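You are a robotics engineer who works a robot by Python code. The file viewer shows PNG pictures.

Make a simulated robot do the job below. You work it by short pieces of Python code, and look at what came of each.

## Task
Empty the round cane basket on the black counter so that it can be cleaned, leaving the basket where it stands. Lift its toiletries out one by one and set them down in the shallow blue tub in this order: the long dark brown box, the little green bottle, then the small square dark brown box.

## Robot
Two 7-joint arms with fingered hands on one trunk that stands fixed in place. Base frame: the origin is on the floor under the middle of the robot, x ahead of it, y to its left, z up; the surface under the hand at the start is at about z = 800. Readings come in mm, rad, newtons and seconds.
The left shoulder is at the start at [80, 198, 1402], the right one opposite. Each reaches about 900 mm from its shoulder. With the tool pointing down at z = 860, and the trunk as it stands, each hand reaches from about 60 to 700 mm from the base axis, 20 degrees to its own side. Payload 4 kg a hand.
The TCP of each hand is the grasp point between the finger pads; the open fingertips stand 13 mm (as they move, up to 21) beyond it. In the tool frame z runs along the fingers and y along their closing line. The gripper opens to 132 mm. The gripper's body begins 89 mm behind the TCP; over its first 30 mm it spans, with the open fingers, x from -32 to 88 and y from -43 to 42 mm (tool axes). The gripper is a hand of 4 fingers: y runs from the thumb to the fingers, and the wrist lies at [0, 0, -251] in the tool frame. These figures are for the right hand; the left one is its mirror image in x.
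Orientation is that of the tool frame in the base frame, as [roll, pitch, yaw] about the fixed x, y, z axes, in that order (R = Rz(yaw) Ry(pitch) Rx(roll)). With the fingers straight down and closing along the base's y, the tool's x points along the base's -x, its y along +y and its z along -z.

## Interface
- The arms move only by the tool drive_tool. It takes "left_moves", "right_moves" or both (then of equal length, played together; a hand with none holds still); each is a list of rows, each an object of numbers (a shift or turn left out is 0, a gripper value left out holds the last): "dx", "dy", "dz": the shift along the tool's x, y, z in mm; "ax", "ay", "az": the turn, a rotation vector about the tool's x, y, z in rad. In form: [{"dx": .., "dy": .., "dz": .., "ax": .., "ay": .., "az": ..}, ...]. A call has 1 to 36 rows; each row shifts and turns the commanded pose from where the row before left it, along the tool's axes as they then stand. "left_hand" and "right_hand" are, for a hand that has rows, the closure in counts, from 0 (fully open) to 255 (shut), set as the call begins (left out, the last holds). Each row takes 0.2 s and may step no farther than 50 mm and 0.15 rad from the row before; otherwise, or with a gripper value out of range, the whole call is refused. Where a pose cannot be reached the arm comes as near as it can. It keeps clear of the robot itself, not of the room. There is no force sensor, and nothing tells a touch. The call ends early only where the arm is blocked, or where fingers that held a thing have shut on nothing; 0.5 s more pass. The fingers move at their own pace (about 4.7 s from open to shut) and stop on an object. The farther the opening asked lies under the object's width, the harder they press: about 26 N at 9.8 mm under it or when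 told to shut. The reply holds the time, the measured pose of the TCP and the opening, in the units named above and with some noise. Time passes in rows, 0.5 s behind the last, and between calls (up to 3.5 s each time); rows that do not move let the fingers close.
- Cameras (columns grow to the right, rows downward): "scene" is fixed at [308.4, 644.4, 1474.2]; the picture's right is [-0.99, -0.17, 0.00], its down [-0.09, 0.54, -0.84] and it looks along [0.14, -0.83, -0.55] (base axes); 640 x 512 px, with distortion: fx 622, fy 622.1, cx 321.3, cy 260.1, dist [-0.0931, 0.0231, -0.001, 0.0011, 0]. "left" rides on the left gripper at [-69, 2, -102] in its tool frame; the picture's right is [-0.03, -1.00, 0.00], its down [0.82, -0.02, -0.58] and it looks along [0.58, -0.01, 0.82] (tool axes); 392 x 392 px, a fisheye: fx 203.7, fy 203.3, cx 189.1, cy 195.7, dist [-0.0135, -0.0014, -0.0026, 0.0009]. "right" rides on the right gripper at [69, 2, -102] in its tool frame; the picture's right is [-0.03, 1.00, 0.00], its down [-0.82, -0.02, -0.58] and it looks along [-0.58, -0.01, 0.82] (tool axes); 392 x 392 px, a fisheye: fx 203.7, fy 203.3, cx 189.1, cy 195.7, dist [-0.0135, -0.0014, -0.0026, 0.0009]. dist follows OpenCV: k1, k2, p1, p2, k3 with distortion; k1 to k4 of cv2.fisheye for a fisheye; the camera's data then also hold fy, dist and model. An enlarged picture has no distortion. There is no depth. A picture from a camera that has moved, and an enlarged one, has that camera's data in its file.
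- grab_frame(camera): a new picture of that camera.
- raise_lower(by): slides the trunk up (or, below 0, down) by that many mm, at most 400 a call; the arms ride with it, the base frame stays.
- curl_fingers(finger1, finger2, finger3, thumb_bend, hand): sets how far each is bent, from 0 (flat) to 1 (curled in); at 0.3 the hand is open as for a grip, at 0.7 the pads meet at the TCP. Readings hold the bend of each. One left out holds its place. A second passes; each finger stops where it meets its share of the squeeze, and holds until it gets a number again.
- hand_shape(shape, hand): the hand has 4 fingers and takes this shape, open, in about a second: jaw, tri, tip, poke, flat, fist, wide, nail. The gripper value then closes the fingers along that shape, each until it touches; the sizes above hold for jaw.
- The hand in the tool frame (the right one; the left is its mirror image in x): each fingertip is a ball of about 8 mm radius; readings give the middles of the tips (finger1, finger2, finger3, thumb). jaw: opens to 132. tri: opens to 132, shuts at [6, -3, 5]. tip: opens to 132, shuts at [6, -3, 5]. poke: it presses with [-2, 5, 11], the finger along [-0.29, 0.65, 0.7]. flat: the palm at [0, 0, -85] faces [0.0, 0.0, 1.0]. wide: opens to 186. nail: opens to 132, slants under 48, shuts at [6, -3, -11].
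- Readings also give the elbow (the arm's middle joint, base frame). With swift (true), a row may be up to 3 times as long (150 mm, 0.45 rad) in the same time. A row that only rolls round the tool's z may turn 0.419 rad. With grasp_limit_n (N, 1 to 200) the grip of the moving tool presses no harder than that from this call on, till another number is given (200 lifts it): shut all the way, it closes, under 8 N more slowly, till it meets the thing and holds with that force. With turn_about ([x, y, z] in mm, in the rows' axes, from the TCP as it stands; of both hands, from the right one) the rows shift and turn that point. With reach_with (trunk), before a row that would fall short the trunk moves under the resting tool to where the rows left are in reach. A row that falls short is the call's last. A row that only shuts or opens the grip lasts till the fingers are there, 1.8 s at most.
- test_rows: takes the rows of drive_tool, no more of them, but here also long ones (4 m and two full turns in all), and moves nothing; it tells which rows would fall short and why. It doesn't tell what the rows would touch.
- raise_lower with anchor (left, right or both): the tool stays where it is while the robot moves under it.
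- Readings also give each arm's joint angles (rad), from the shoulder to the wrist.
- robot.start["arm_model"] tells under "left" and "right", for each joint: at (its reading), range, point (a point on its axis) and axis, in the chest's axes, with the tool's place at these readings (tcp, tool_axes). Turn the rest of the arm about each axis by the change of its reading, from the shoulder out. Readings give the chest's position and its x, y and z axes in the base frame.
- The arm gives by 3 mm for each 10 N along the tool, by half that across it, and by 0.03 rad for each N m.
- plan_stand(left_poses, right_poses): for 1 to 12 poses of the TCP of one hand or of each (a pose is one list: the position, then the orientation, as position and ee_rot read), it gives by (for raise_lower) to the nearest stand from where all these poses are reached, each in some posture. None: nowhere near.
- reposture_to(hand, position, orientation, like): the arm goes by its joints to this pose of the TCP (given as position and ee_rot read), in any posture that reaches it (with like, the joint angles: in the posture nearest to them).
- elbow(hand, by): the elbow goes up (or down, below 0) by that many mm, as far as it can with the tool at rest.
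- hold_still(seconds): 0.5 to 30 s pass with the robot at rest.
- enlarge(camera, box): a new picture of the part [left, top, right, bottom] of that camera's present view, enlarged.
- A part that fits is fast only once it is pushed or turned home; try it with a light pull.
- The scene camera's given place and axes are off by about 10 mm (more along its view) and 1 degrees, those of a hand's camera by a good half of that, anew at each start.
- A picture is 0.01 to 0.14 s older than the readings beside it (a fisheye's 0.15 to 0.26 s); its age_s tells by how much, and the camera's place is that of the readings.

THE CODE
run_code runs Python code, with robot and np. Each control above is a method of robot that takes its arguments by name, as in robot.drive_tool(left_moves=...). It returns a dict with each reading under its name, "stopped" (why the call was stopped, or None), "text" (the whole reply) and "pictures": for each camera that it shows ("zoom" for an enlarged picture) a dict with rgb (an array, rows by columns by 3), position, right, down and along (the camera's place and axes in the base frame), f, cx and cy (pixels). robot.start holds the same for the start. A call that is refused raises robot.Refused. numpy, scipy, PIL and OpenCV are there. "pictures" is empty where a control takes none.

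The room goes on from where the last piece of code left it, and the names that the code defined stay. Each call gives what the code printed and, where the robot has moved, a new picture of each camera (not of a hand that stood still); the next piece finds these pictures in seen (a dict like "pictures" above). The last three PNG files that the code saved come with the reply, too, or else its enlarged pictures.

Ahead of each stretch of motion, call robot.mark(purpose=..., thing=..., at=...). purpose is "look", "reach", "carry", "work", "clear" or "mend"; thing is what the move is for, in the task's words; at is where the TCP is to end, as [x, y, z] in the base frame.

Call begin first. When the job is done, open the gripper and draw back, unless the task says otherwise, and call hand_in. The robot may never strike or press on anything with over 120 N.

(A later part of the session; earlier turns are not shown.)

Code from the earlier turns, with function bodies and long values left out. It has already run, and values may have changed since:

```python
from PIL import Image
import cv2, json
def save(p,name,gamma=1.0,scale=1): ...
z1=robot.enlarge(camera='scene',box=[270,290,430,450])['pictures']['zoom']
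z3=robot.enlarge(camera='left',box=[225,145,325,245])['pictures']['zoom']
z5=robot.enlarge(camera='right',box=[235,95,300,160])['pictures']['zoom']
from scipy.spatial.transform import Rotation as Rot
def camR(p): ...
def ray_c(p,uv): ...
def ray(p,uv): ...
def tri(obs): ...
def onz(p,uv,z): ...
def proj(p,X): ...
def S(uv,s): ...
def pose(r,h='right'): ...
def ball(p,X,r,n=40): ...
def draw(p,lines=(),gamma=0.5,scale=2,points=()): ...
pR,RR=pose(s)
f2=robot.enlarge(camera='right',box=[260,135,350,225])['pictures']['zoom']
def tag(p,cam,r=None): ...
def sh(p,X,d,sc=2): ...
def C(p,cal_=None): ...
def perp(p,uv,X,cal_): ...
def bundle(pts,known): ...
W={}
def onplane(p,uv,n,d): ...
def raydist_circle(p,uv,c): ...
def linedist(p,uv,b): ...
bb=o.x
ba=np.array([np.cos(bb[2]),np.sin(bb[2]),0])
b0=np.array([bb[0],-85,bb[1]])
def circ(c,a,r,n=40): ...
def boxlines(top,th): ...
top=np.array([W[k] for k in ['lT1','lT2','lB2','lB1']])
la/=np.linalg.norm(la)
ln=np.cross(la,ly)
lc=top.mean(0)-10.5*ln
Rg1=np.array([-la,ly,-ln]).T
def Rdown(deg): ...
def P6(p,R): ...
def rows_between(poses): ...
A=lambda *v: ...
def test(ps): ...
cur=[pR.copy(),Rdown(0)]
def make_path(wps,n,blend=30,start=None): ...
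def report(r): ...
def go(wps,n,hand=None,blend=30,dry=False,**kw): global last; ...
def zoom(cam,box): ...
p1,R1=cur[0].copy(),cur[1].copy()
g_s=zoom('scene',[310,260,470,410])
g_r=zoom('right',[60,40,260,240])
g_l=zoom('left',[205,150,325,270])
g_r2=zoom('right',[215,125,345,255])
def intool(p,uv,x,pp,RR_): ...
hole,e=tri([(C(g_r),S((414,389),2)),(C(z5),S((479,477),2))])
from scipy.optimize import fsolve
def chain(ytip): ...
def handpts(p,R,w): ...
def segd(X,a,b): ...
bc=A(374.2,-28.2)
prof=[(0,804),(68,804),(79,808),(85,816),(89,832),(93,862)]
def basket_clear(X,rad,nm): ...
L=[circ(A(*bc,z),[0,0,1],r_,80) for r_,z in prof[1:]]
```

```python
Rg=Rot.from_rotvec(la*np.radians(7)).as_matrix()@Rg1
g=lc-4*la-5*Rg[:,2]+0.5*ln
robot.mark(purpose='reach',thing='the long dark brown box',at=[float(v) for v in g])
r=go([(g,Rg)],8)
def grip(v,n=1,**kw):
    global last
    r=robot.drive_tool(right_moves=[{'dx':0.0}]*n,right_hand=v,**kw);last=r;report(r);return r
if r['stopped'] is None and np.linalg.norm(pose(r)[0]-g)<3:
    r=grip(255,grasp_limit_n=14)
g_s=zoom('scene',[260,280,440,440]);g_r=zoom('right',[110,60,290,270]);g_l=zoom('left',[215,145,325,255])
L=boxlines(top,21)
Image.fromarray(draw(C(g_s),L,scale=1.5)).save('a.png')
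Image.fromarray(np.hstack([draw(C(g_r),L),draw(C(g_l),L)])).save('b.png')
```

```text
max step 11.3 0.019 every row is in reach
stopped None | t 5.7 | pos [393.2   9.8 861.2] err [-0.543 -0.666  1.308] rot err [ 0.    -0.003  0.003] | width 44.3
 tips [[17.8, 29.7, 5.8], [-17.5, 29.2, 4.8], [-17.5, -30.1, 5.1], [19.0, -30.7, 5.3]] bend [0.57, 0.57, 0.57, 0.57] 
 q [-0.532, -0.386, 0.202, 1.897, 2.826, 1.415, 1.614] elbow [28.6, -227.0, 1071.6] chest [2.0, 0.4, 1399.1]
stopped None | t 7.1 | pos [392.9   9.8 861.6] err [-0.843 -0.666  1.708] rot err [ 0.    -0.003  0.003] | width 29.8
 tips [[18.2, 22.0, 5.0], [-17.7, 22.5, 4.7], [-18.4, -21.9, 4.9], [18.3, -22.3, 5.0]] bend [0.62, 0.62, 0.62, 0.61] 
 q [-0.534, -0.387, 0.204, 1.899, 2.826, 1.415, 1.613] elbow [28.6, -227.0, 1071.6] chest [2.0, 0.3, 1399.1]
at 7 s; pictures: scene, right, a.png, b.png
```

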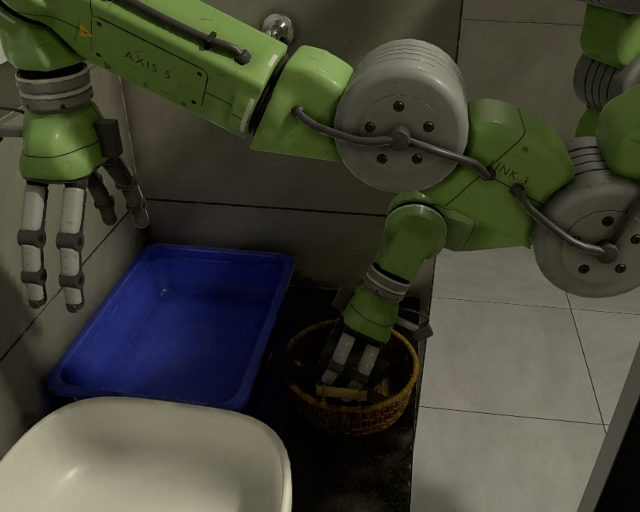

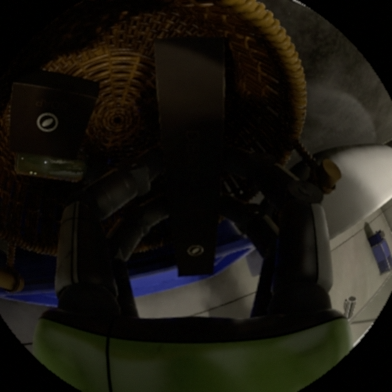

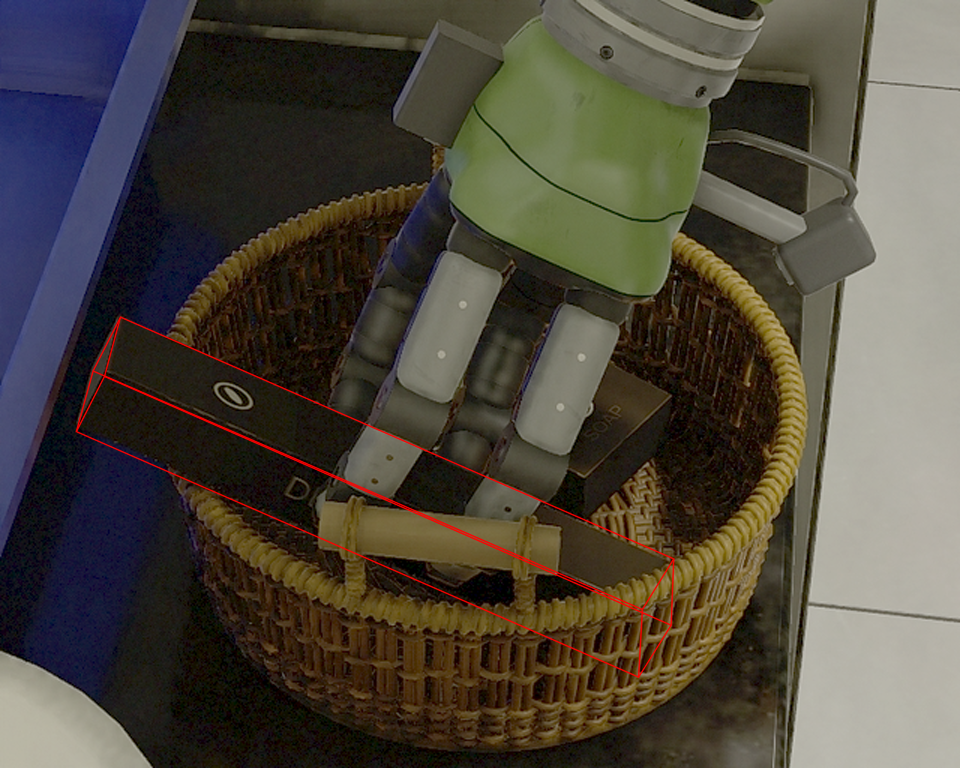

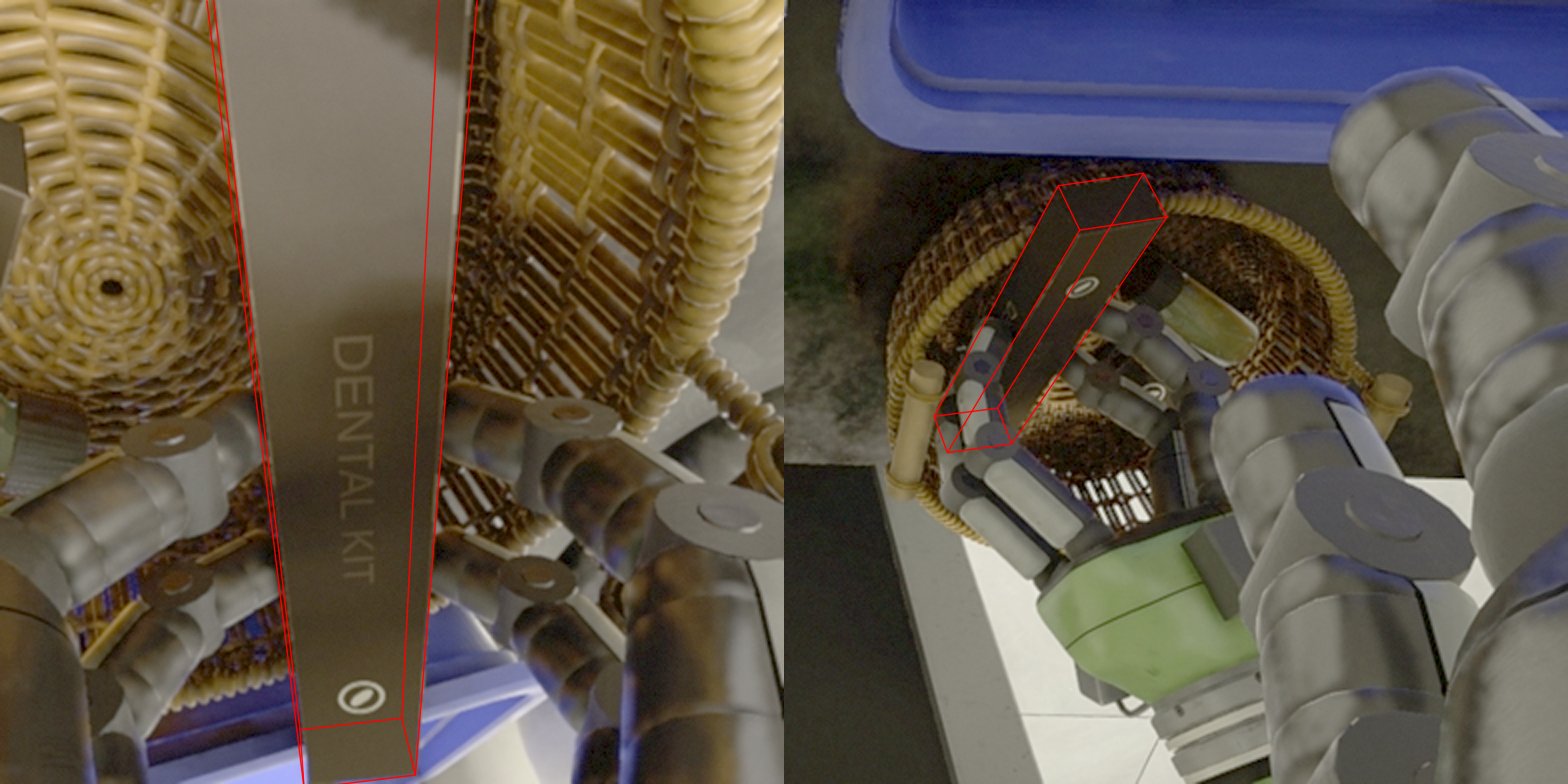

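```python
Rrel=Rg1.T@Rg
Rp=Rdown(0)@Rrel
def mixR(Ra,Rb,t): return Ra@Rot.from_rotvec(t*Rot.from_matrix(Ra.T@Rb).as_rotvec()).as_matrix()
pl1=A(634,-160,820)
print(robot.test_rows(right_moves=rows_between([tuple(cur),(A(440,-40,955),Rp),(A(634,-160,930),Rp),(pl1,Rp)]))['text'])
robot.mark(purpose='carry',thing='the long dark brown box',at=[float(v) for v in pl1])
r=go([(g+A(1,-8,35),Rg),(g+A(15,-25,90),mixR(Rg,Rp,.45)),(A(634,-160,945),Rp),(A(634,-160,880),Rp)],22,blend=30)
g_s=zoom('scene',[90,190,310,370]);g_r=zoom('right',[110,60,290,290]);g_l=zoom('left',[260,40,380,170])
def moved(X,p0,R0,p1,R1): return (np.array(X)-p0)@R0@R1.T+p1
gm=A(393,9.8,861.4)
L=boxlines(moved(top,gm,Rg,*pose(r)),21)
Image.fromarray(draw(C(g_s),L,scale=2)).save('a.png')
Image.fromarray(np.hstack([draw(C(g_r),L),draw(C(g_l),L)])).save('b.png')
```

```text
every row is in reach
right fingertips at the last pose, as now bent (base frame): [[615.0, -138.0, 820.0], [651.0, -138.0, 820.0], [651.0, -182.0, 815.0], [615.0, -182.0, 814.0]]
max step 24.6 0.068 every row is in reach
stopped None | t 12.0 | pos [ 633.9 -162.8  882.2] err [-0.1 -2.8  2.2] rot err [ 0.001 -0.004  0.002] | width 29.6
 tips [[18.2, 22.0, 5.0], [-17.7, 21.9, 4.0], [-18.4, -21.9, 4.9], [18.3, -22.3, 5.0]] bend [0.62, 0.62, 0.62, 0.61] 
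 q [-0.009, 0.649, 0.119, 0.806, 2.653, 1.904, 0.963] elbow [322.0, -196.3, 1167.8] chest [4.5, -0.6, 1397.5]
at 12 s; pictures: scene, right, a.png, b.png
```

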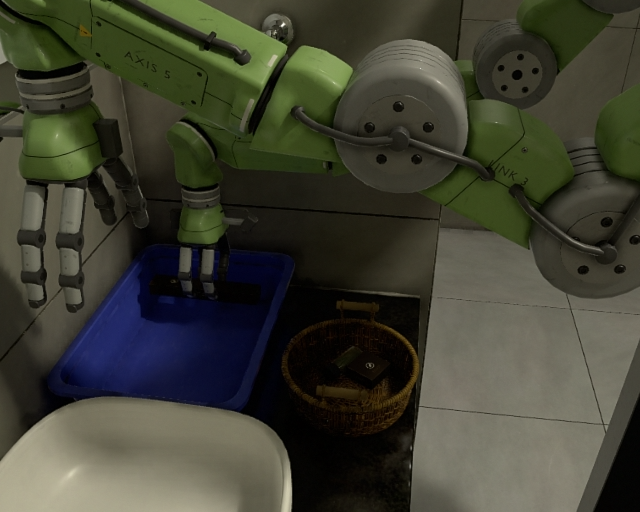

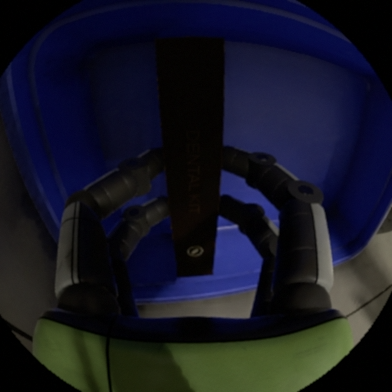

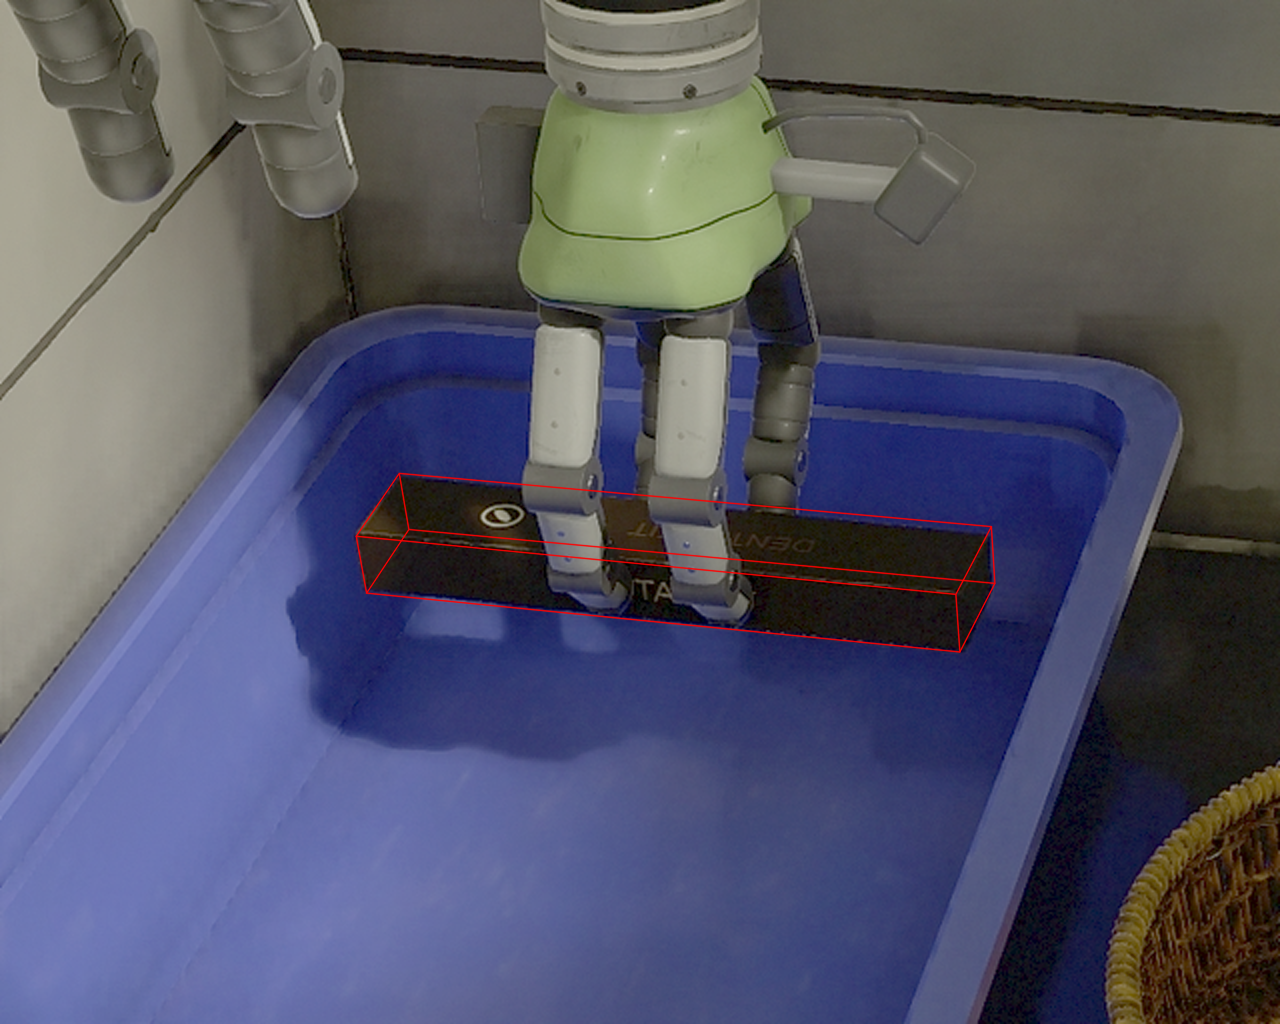

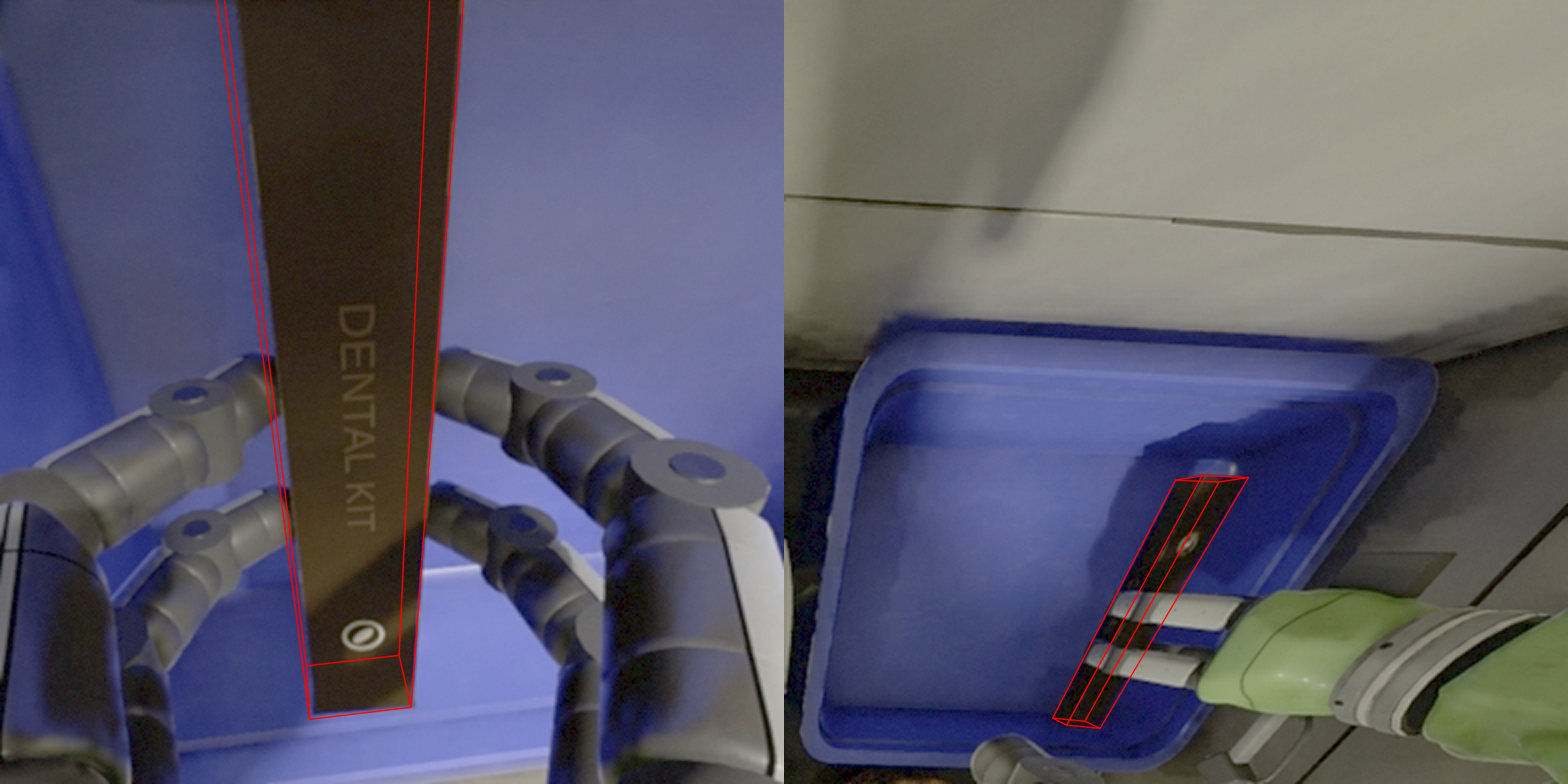

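```python
h_r=zoom('right',[50,25,180,155]);h_s=zoom('scene',[215,270,295,335])
def stretch(p,sc=2):
    g_=cv2.GaussianBlur(p['rgb'].astype(np.float32),(0,0),1.2);g_=np.sqrt(g_)
    lo=np.percentile(g_,3,axis=(0,1));hi=np.percentile(g_,97,axis=(0,1))
    return cv2.resize(np.clip((g_-lo)/(hi-lo)*255,0,255).astype(np.uint8),None,fx=sc,fy=sc,interpolation=cv2.INTER_CUBIC)
Image.fromarray(stretch(h_r)).save('a.png');Image.fromarray(stretch(h_s,1.5)).save('b.png')
for z in (800,803,806,810):
    print(z,[onz(C(g_r),S(u,2),z) for u in [(8,65),(105,410),(530,580)]],onz(C(g_s),S((1025,622),2),z),onz(C(g_s),S((300,790),2),z))
print(moved(top,gm,Rg,*pose(r)))
```

```text
800 [array([ 554.052, -240.13 ,  800.   ]), array([ 654.55 , -243.948,  800.   ]), array([770.488, -61.103, 800.   ])] [ 553.502 -245.759  800.   ] [ 755.038 -126.479  800.   ]
803 [array([ 554.182, -239.058,  803.   ]), array([ 653.063, -242.814,  803.   ]), array([767.137, -62.911, 803.   ])] [ 552.431 -241.821  803.   ] [ 753.085 -123.064  803.   ]
806 [array([ 554.312, -237.986,  806.   ]), array([ 651.576, -241.681,  806.   ]), array([763.785, -64.719, 806.   ])] [ 551.361 -237.883  806.   ] [ 751.131 -119.649  806.   ]
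810 [array([ 554.485, -236.557,  810.   ]), array([ 649.594, -240.17 ,  810.   ]), array([759.317, -67.129, 810.   ])] [ 549.934 -232.632  810.   ] [ 748.525 -115.096  810.   ]
[[ 730.606 -178.843  885.733]
 [ 730.5   -144.617  885.958]
 [ 546.424 -144.461  885.046]
 [ 544.292 -179.589  885.164]]
at 12 s; pictures: a.png, b.png
```

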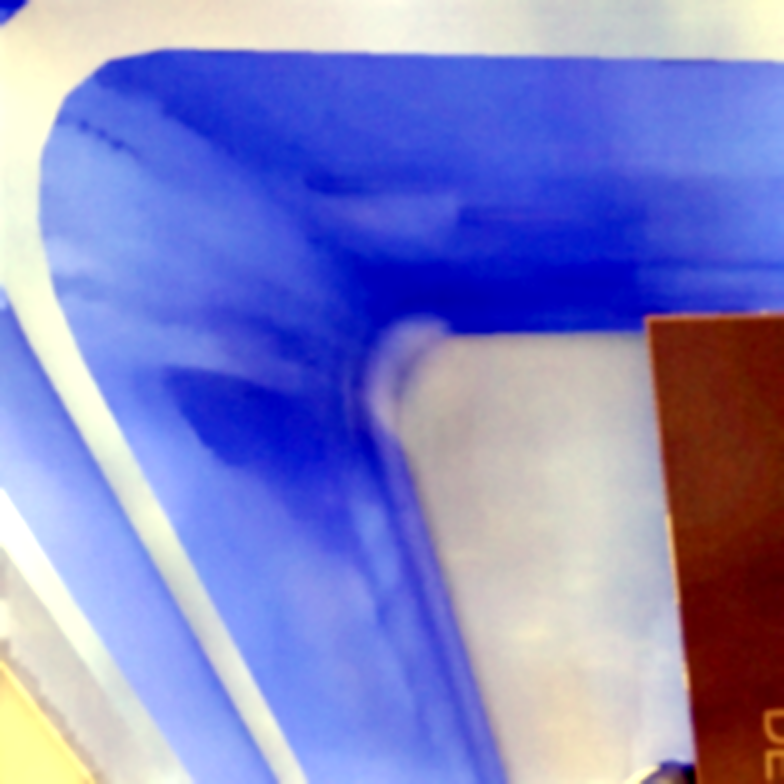

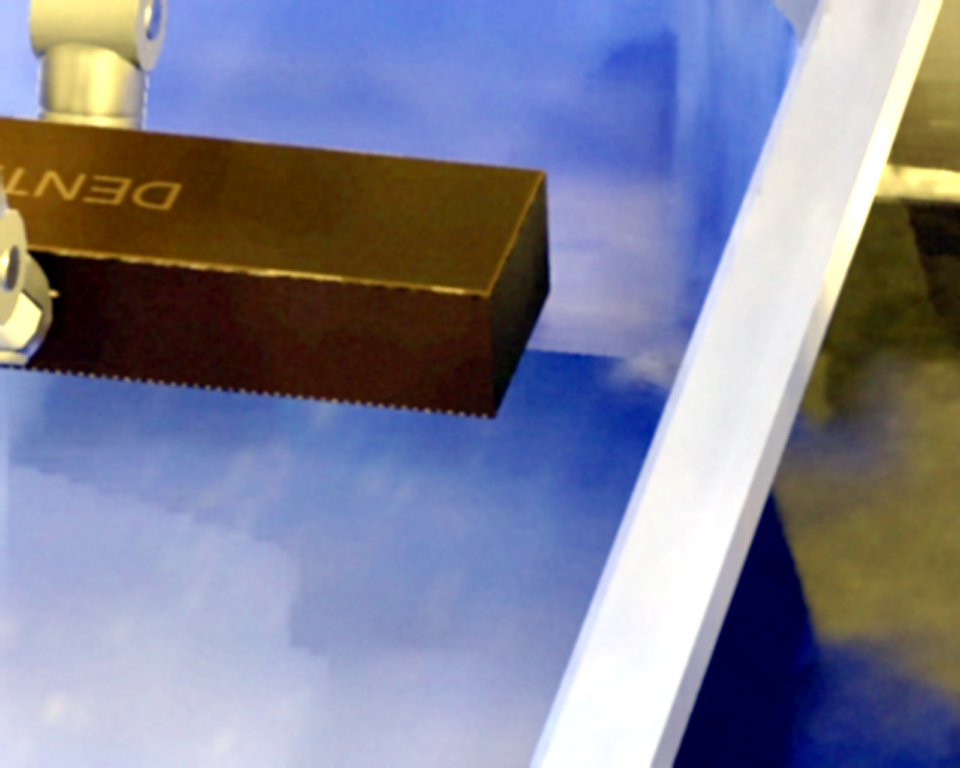

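```python
for z in (800,803,806):
    print(z,[onz(C(h_r),S(u,2),z) for u in [(415,480),(500,760),(550,334)]],onz(C(h_s),S((560,352),1.5),z))
```

```text
800 [array([ 559.918, -240.275,  800.   ]), array([ 632.225, -241.093,  800.   ]), array([ 534.276, -201.482,  800.   ])] [ 562.966 -244.773  800.   ]
803 [array([ 559.953, -239.201,  803.   ]), array([ 631.098, -240.006,  803.   ]), array([ 534.724, -201.032,  803.   ])] [ 561.854 -240.839  803.   ]
806 [array([ 559.989, -238.126,  806.   ]), array([ 629.97 , -238.918,  806.   ]), array([ 535.172, -200.581,  806.   ])] [ 560.742 -236.906  806.   ]
at 12 s; pictures: none, as the robot has not moved
```

```python
pl1=A(636,-160,818.5)
robot.mark(purpose='carry',thing='the long dark brown box',at=[float(v) for v in pl1])
r=go([(pl1,Rp)],7)
g_s=zoom('scene',[145,265,285,360]);g_r=zoom('right',[110,60,290,290])
L=boxlines(moved(top,gm,Rg,*pose(r)),21);print(moved(top,gm,Rg,*pose(r)))
Image.fromarray(np.hstack([draw(C(g_s),[],scale=1.53125),draw(C(g_r),L)])).save('a.png')
b_s=zoom('scene',[320,333,400,397]);b_l=zoom('left',[250,168,300,218])
L=[circ(b0+t*ba,ba,rr_) for t,rr_ in ((-25,12),(28,12),(30,11),(43,11))]+boxlines([W[k] for k in ['sA','sB','sC','sD']],21)
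Image.fromarray(draw(C(b_s),L,scale=2)).save('b.png');Image.fromarray(draw(C(b_l),L,scale=2)).save('c.png')
```

```text
max step 10.9 0.0 every row is in reach
stopped None | t 13.7 | pos [ 638.5 -160.   821.6] err [2.5 0.  3.1] rot err [-0.001 -0.004  0.002] | width 29.9
 tips [[17.5, 21.8, 4.1], [-17.7, 21.9, 4.0], [-17.8, -21.8, 4.2], [18.3, -22.3, 5.0]] bend [0.62, 0.62, 0.62, 0.61] 
 q [-0.01, 0.908, -0.124, 0.459, 2.847, 1.47, 1.114] elbow [353.9, -194.6, 1205.1] chest [4.4, -0.0, 1401.7]
[[ 735.206 -176.037  825.165]
 [ 735.1   -141.81   825.322]
 [ 551.024 -141.655  824.409]
 [ 548.892 -176.782  824.597]]
at 14 s; pictures: scene, right, a.png, b.png, c.png
```

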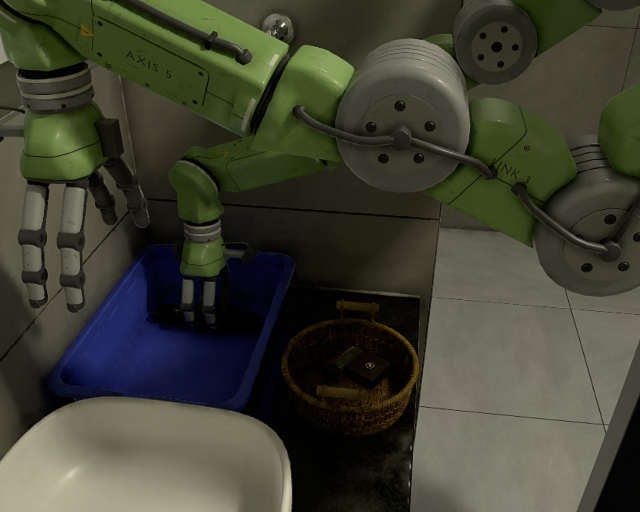

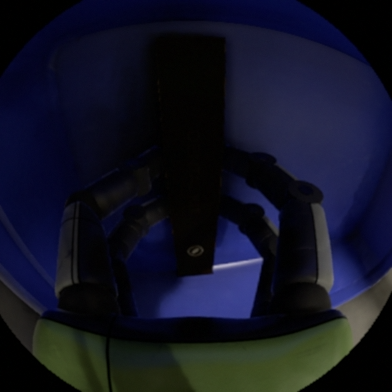

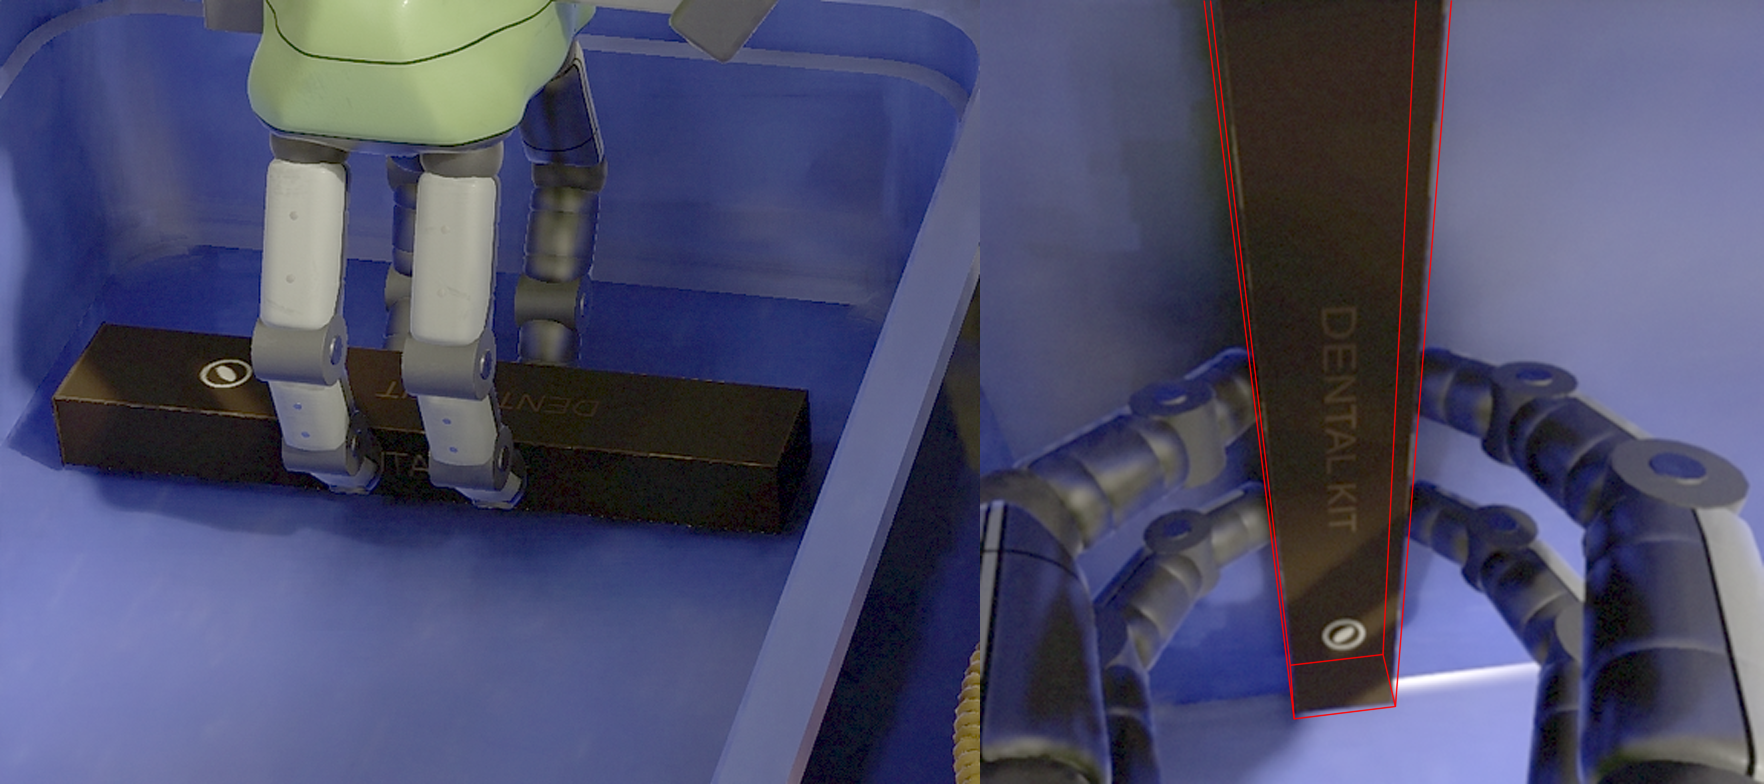

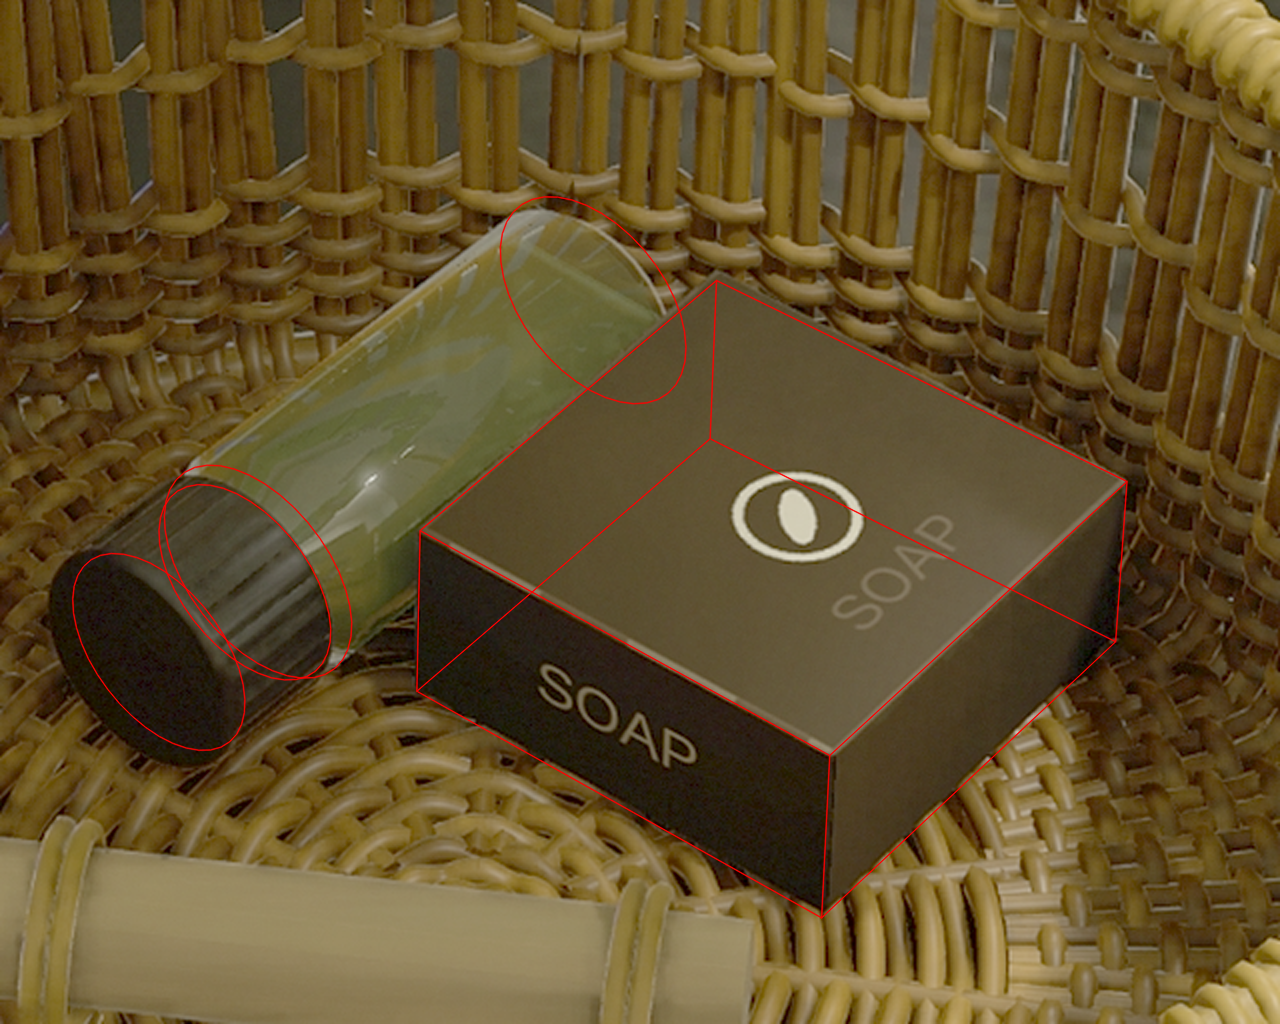

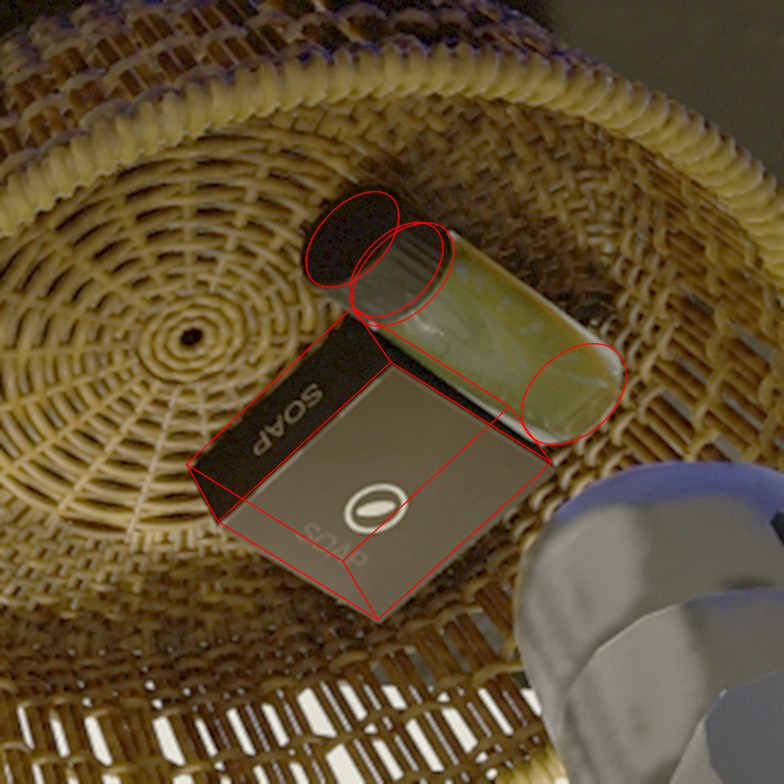

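```python
def tub_clear(X,rad):
    c=[(505,-269),(781,-269),(781,108),(505,108),(505,-269)]
    return round(float((np.min([segd(X,(*a,876),(*b,876))-11 for a,b in zip(c[:-1],c[1:])],0)-rad).min()),1)
def pathclear(path,w):
    res={}
    for (pa,Ra),(pb,Rb) in zip(path[:-1],path[1:]):
        for t in (.5,1):
            X,rad,nm=handpts(pa+(pb-pa)*t,mixR(Ra,Rb,t),w);d=basket_clear(X,rad,nm);d['tub']=(tub_clear(X,rad),'')
            for k,v in d.items():
                if k not in res or v[0]<res[k][0]:res[k]=v
    return res
Rb=Rdown(np.degrees(bb[2]))
g2=b0+(35.5+18)*ba;g2[2]=823
print(g2,basket_clear(*handpts(g2,Rb,44)))
wps=[(A(632,-162,870),Rp),(A(590,-140,925),mixR(Rp,Rb,.2)),(A(g2[0]+10,g2[1]-3,925),Rb),(g2+A(0,0,45),Rb)]
pc=pathclear(go(wps,18,dry=True),46);print(pc)
if min(v[0] for v in pc.values())>6:
    robot.mark(purpose='clear',thing='the long dark brown box',at=[632.,-162.,870.])
    r=grip(166)
    robot.mark(purpose='reach',thing='the little green bottle',at=[float(v) for v in g2])
    r=go(wps,18)
    b_r=zoom('right',[130,50,270,190]);b_s=zoom('scene',[270,280,430,430])
    L=[circ(b0+t*ba,ba,rr_) for t,rr_ in ((-23,12),(28,12),(30,11.3),(45.5,11.3))]+boxlines([W[k] for k in ['sA','sB','sC','sD']],21)
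    pm,Rm=pose(r);tp=pm+np.array(r['right_fingertips'])@Rm.T
    Image.fromarray(np.hstack([draw(C(b_s),[ball(C(b_s),t,8) for t in tp],scale=1.53125),draw(C(b_r),L+[ball(C(b_r),t,8) for t in tp])])).save('a.png')
```

```text
[413.113 -39.715 823.   ] {'rim': (-13.2, 'f2.1.0'), 'wall': (-9.4, 'f2.1.6'), 'handle': (14.5, 'cam')}
max step 28.7 0.099 every row is in reach
{'rim': (0.5, 'f2.2.3'), 'wall': (6.0, 'f2.2.6'), 'handle': (40.0, 'f3.1.6'), 'tub': (23.1, '')}
at 14 s; pictures: scene
```

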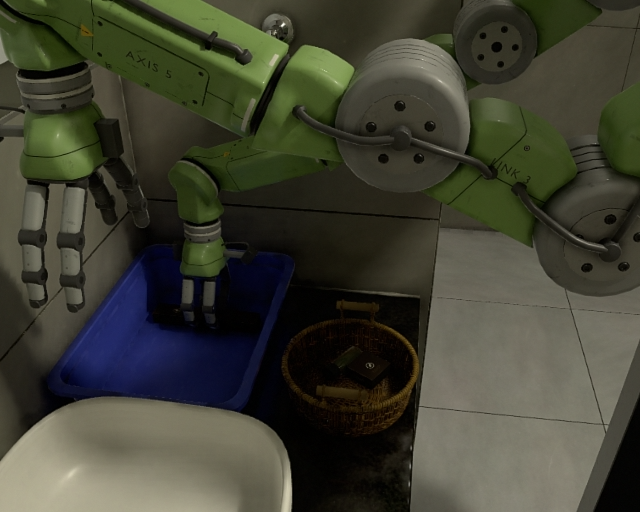

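```python
from functools import lru_cache
import itertools
@lru_cache(None)
def handloc(ws):
    out=[];rad=[];nm=[]
    for i,(x,sg) in enumerate([(18,1),(-18,1),(-18,-1),(18,-1)]):
        c=chain(ws[i]/2+8);rr=[10,9.3,8.7,8.0]
        for j in range(3):
            for t in np.linspace(0,1,8):
                q=c[j]*(1-t)+c[j+1]*t;out.append([x,sg*q[0],q[1]]);rad.append(rr[j]*(1-t)+rr[j+1]*t);nm.append(f'f{i}.{j+t:.1f}')
    out.append([74,2,-108]);rad.append(19);nm.append('cam')
    return np.array(out),np.array(rad),nm
def handpts(p,R,w):
    X,rad,nm=handloc(tuple(np.ones(4)*np.array(w)));return p+X@R.T,rad,nm
prof=[(0,806.3),(72,806.3),(80,808),(86,816),(90,832),(93,862)]
st=np.array([W[k] for k in ['sA','sB','sC','sD']]);sc_=st.mean(0)-A(0,0,10.5)
sa=st[0]+st[3]-st[1]-st[2];sb=st[0]+st[1]-st[2]-st[3];print(np.linalg.norm(sa)/2,np.linalg.norm(sb)/2,np.degrees(np.arctan2(sa[1],sa[0])),np.degrees(np.arctan2(sb[1],sb[0]))-90,sc_)
Rs=Rot.from_euler('z',59.4,degrees=True).as_matrix()
def soapd(X,rad): return float((np.linalg.norm(np.maximum(np.abs((X-sc_)@Rs)-[24.6,24.6,10.5],0),axis=1)-rad).min())
def bpose(roll,pitch,yaw,t=36,off=0,dz=0):
    R=Rdown(np.degrees(bb[2])+yaw)@Rot.from_euler('XY',[roll,pitch],degrees=True).as_matrix()
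    c=b0+t*ba+off*Rb[:,1]+A(0,0,dz)
    return c-R@A(18,0,5),R
for roll,pitch,yaw in itertools.product((10,12,14),(0,-5,-9),(0,-8)):
    p,R=bpose(roll,pitch,yaw,off=1.5,dz=1.5);X,rad,nm=handpts(p,R,32);up=X[:,2]>835
    print(roll,pitch,yaw,'z',R[:,2],basket_clear(X[up],rad[up],list(np.array(nm)[up].tolist())),'floor',round((X[:,2]-rad).min()-806.3,1),'soap',round(soapd(X,rad),1))
```

```text
49.01874726809058 49.10879060893549 59.056883485455636 59.77308780002488 [349.86  -69.339 816.656]
10 0 0 z [ 0.147 -0.092 -0.985] {'rim': (0.1, 'f2.1.3'), 'wall': (3.1, 'f2.1.4'), 'handle': (22.4, 'cam')} floor 2.2 soap 8.1
10 0 -8 z [ 0.133 -0.112 -0.985] {'rim': (-2.4, 'f2.1.3'), 'wall': (0.5, 'f2.1.4'), 'handle': (27.6, 'cam')} floor 2.2 soap 11.6
10 -5 0 z [ 0.193 -0.018 -0.981] {'rim': (2.4, 'f2.1.3'), 'wall': (5.1, 'f2.1.6'), 'handle': (12.6, 'cam')} floor 2.2 soap 6.9
10 -5 -8 z [ 0.188 -0.045 -0.981] {'rim': (0.0, 'f2.1.4'), 'wall': (2.7, 'f2.1.6'), 'handle': (18.2, 'cam')} floor 2.2 soap 11.6
10 -9 0 z [ 0.228  0.041 -0.973] {'rim': (3.7, 'f2.1.4'), 'wall': (6.5, 'f2.1.6'), 'handle': (4.7, 'cam')} floor 2.2 soap 5.8
10 -9 -8 z [ 0.232  0.009 -0.973] {'rim': (1.5, 'f2.1.4'), 'wall': (4.2, 'f2.1.6'), 'handle': (10.4, 'cam')} floor 2.2 soap 11.2
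12 0 0 z [ 0.176 -0.111 -0.978] {'rim': (1.8, 'f2.1.3'), 'wall': (4.6, 'f2.1.4'), 'handle': (23.3, 'cam')} floor 1.3 soap 8.1
12 0 -8 z [ 0.159 -0.134 -0.978] {'rim': (-0.7, 'f2.1.3'), 'wall': (2.1, 'f2.1.4'), 'handle': (29.1, 'cam')} floor 1.3 soap 11.5
12 -5 0 z [ 0.222 -0.037 -0.974] {'rim': (4.0, 'f2.1.4'), 'wall': (6.6, 'f2.2.0'), 'handle': (13.4, 'cam')} floor 1.3 soap 6.7
12 -5 -8 z [ 0.214 -0.067 -0.974] {'rim': (1.5, 'f2.1.4'), 'wall': (4.0, 'f2.2.0'), 'handle': (19.5, 'cam')} floor 1.3 soap 11.5
12 -9 0 z [ 0.257  0.023 -0.966] {'rim': (5.5, 'f2.1.4'), 'wall': (7.8, 'f2.2.0'), 'handle': (5.3, 'cam')} floor 1.3 soap 5.5
12 -9 -8 z [ 0.258 -0.013 -0.966] {'rim': (3.2, 'f2.1.4'), 'wall': (5.3, 'f2.2.0'), 'handle': (11.9, 'cam')} floor 1.3 soap 11.2
14 0 0 z [ 0.205 -0.129 -0.97 ] {'rim': (3.7, 'f2.1.3'), 'wall': (6.0, 'f2.2.0'), 'handle': (24.2, 'cam')} floor 0.5 soap 8.1
14 0 -8 z [ 0.185 -0.156 -0.97 ] {'rim': (1.1, 'f2.1.4'), 'wall': (3.3, 'f2.2.0'), 'handle': (30.5, 'cam')} floor 0.5 soap 11.5
14 -5 0 z [ 0.25  -0.055 -0.967] {'rim': (5.6, 'f2.1.4'), 'wall': (7.6, 'f2.2.0'), 'handle': (14.2, 'cam')} floor 0.5 soap 6.6
14 -5 -8 z [ 0.24  -0.089 -0.967] {'rim': (3.1, 'f2.1.4'), 'wall': (5.0, 'f2.2.0'), 'handle': (20.9, 'cam')} floor 0.5 soap 11.5
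14 -9 0 z [ 0.286  0.005 -0.958] {'rim': (7.1, 'f2.1.6'), 'wall': (8.9, 'f2.2.0'), 'handle': (6.0, 'cam')} floor 0.5 soap 5.4
14 -9 -8 z [ 0.283 -0.035 -0.958] {'rim': (4.8, 'f2.1.6'), 'wall': (6.4, 'f2.2.0'), 'handle': (13.6, 'cam')} floor 0.5 soap 11.2
at 14 s; pictures: none, as the robot has not moved
```

```python
g2,R2=bpose(12,-6,1.5,t=35.5,off=1.3,dz=0.8)
pre2=g2-50*R2[:,2]
print(g2,pre2)
wps=[(A(632,-162,870),Rp),(A(590,-140,925),mixR(Rp,R2,.2)),(A(pre2[0]+2,pre2[1]-3,925),R2),(pre2,R2)]
pc=pathclear(go(wps,18,dry=True),46);print(pc)
if min(v[0] for v in pc.values())>6:
    robot.mark(purpose='clear',thing='the long dark brown box',at=[632.,-162.,870.])
    r=grip(166)
    robot.mark(purpose='reach',thing='the little green bottle',at=[float(v) for v in g2])
    r=go(wps,18)
    b_r=zoom('right',[130,70,270,210]);b_s=zoom('scene',[270,280,430,430])
    Lb=[circ(b0+t*ba,ba,rr_) for t,rr_ in ((-23,12),(28,12),(30,11.3),(45.5,11.3))]+boxlines([W[k] for k in ['sA','sB','sC','sD']],21)
    pm,Rm=pose(r);tp=pm+np.array(r['right_fingertips'])@Rm.T
    Image.fromarray(np.hstack([draw(C(b_s),[ball(C(b_s),t,8) for t in tp],scale=1.53125),draw(C(b_r),Lb+[ball(C(b_r),t,8) for t in tp])])).save('a.png')
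```

```text
[410.068 -38.584 826.637] [398.509 -37.805 875.276]
max step 29.5 0.101 every row is in reach
{'rim': (23.6, 'f3.2.6'), 'wall': (28.0, 'f2.3.0'), 'handle': (34.9, 'f3.1.7'), 'tub': (23.2, '')}
stopped None | t 15.2 | pos [ 639.5 -159.7  821.9] err [3.5 0.3 3.4] rot err [-0.003 -0.008  0.003] | width 48.9
 tips [[18.7, 31.5, 4.8], [-17.5, 30.4, 5.1], [-18.2, -31.4, 5.1], [18.6, -32.9, 4.5]] bend [0.56, 0.56, 0.56, 0.54] 
 q [-0.014, 0.906, -0.122, 0.463, 2.845, 1.47, 1.115] elbow [356.8, -192.7, 1204.2] chest [4.2, 1.2, 1401.8]
max step 29.5 0.101 every row is in reach
stopped stopped in row 1 (right hand): the held thing left the tool; the commanded pose is now the measured one | t 15.8 | pos [ 636.8 -160.6  822.4] err [ 238.291 -122.795  -52.876] rot err [ 0.249  0.265 -1.028] | width 45.8
 tips [[18.7, 31.5, 4.8], [-16.9, 31.8, 4.2], [-18.2, -31.4, 5.1], [18.9, -30.3, 4.7]] bend [0.56, 0.56, 0.56, 0.56] 
 q [-0.012, 0.862, -0.093, 0.508, 2.829, 1.511, 1.101] elbow [351.2, -195.4, 1197.2] chest [4.9, -0.1, 1401.6]
at 16 s; pictures: scene, right, a.png
```

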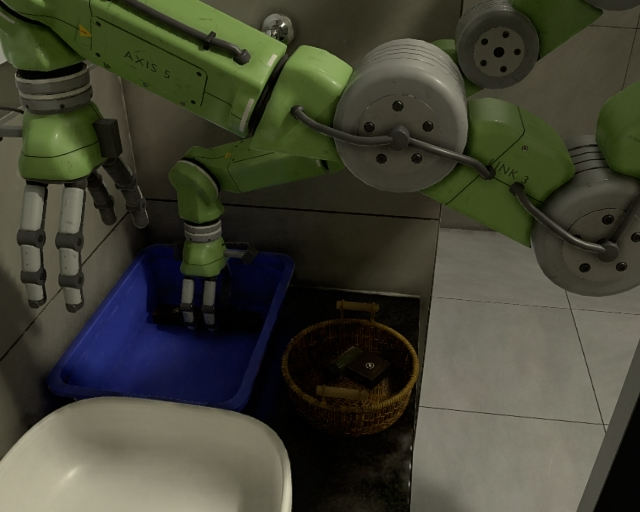

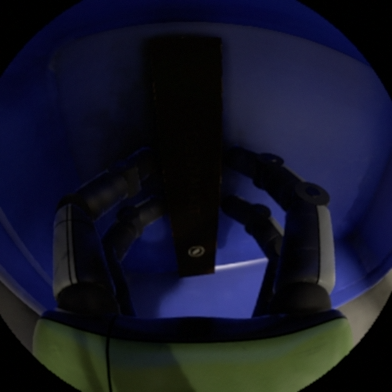

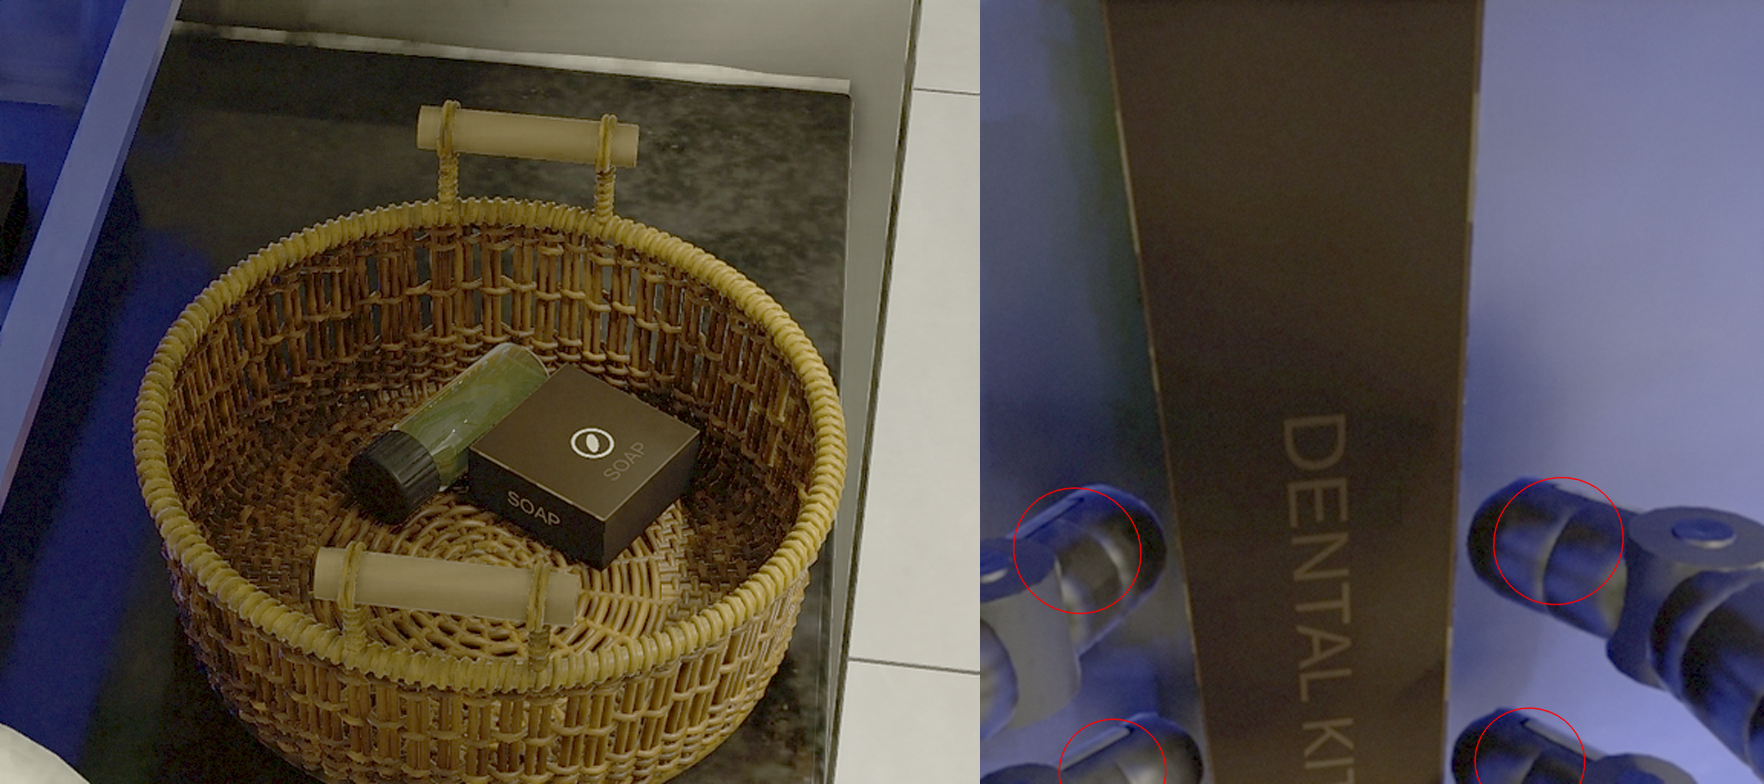

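```python
cur[0],cur[1]=pose(r)
wps=[(A(636,-162.5,870),Rp),(A(590,-140,925),mixR(Rp,R2,.2)),(A(pre2[0]+2,pre2[1]-3,925),R2),(pre2,R2)]
robot.mark(purpose='reach',thing='the little green bottle',at=[float(v) for v in g2])
r=go(wps,18)
b_r=zoom('right',[130,70,270,210]);b_s=zoom('scene',[270,280,430,430]);b_l=zoom('left',[225,150,325,250])
pm,Rm=pose(r);tp=pm+np.array(r['right_fingertips'])@Rm.T
Image.fromarray(np.hstack([draw(C(b_s),[ball(C(b_s),t,8) for t in tp],scale=1.53125),draw(C(b_r),Lb+[ball(C(b_r),t,8) for t in tp])])).save('a.png')
Image.fromarray(draw(C(b_l),Lb+[ball(C(b_l),t,8) for t in tp],scale=2.5)).save('b.png')
```

```text
max step 29.4 0.101 every row is in reach
stopped None | t 19.8 | pos [397.4 -36.4 876.5] err [-1.109  1.405  1.224] rot err [-0.     0.     0.001] | width 46.3
 tips [[18.7, 31.5, 4.8], [-17.7, 32.0, 4.9], [-18.2, -31.4, 5.1], [19.0, -31.9, 5.6]] bend [0.56, 0.56, 0.56, 0.56] 
 q [-0.572, -0.353, 0.489, 1.681, 2.342, 1.991, 0.419] elbow [77.8, -196.9, 1083.5] chest [3.7, -0.5, 1401.5]
at 20 s; pictures: scene, right, a.png, b.png
```

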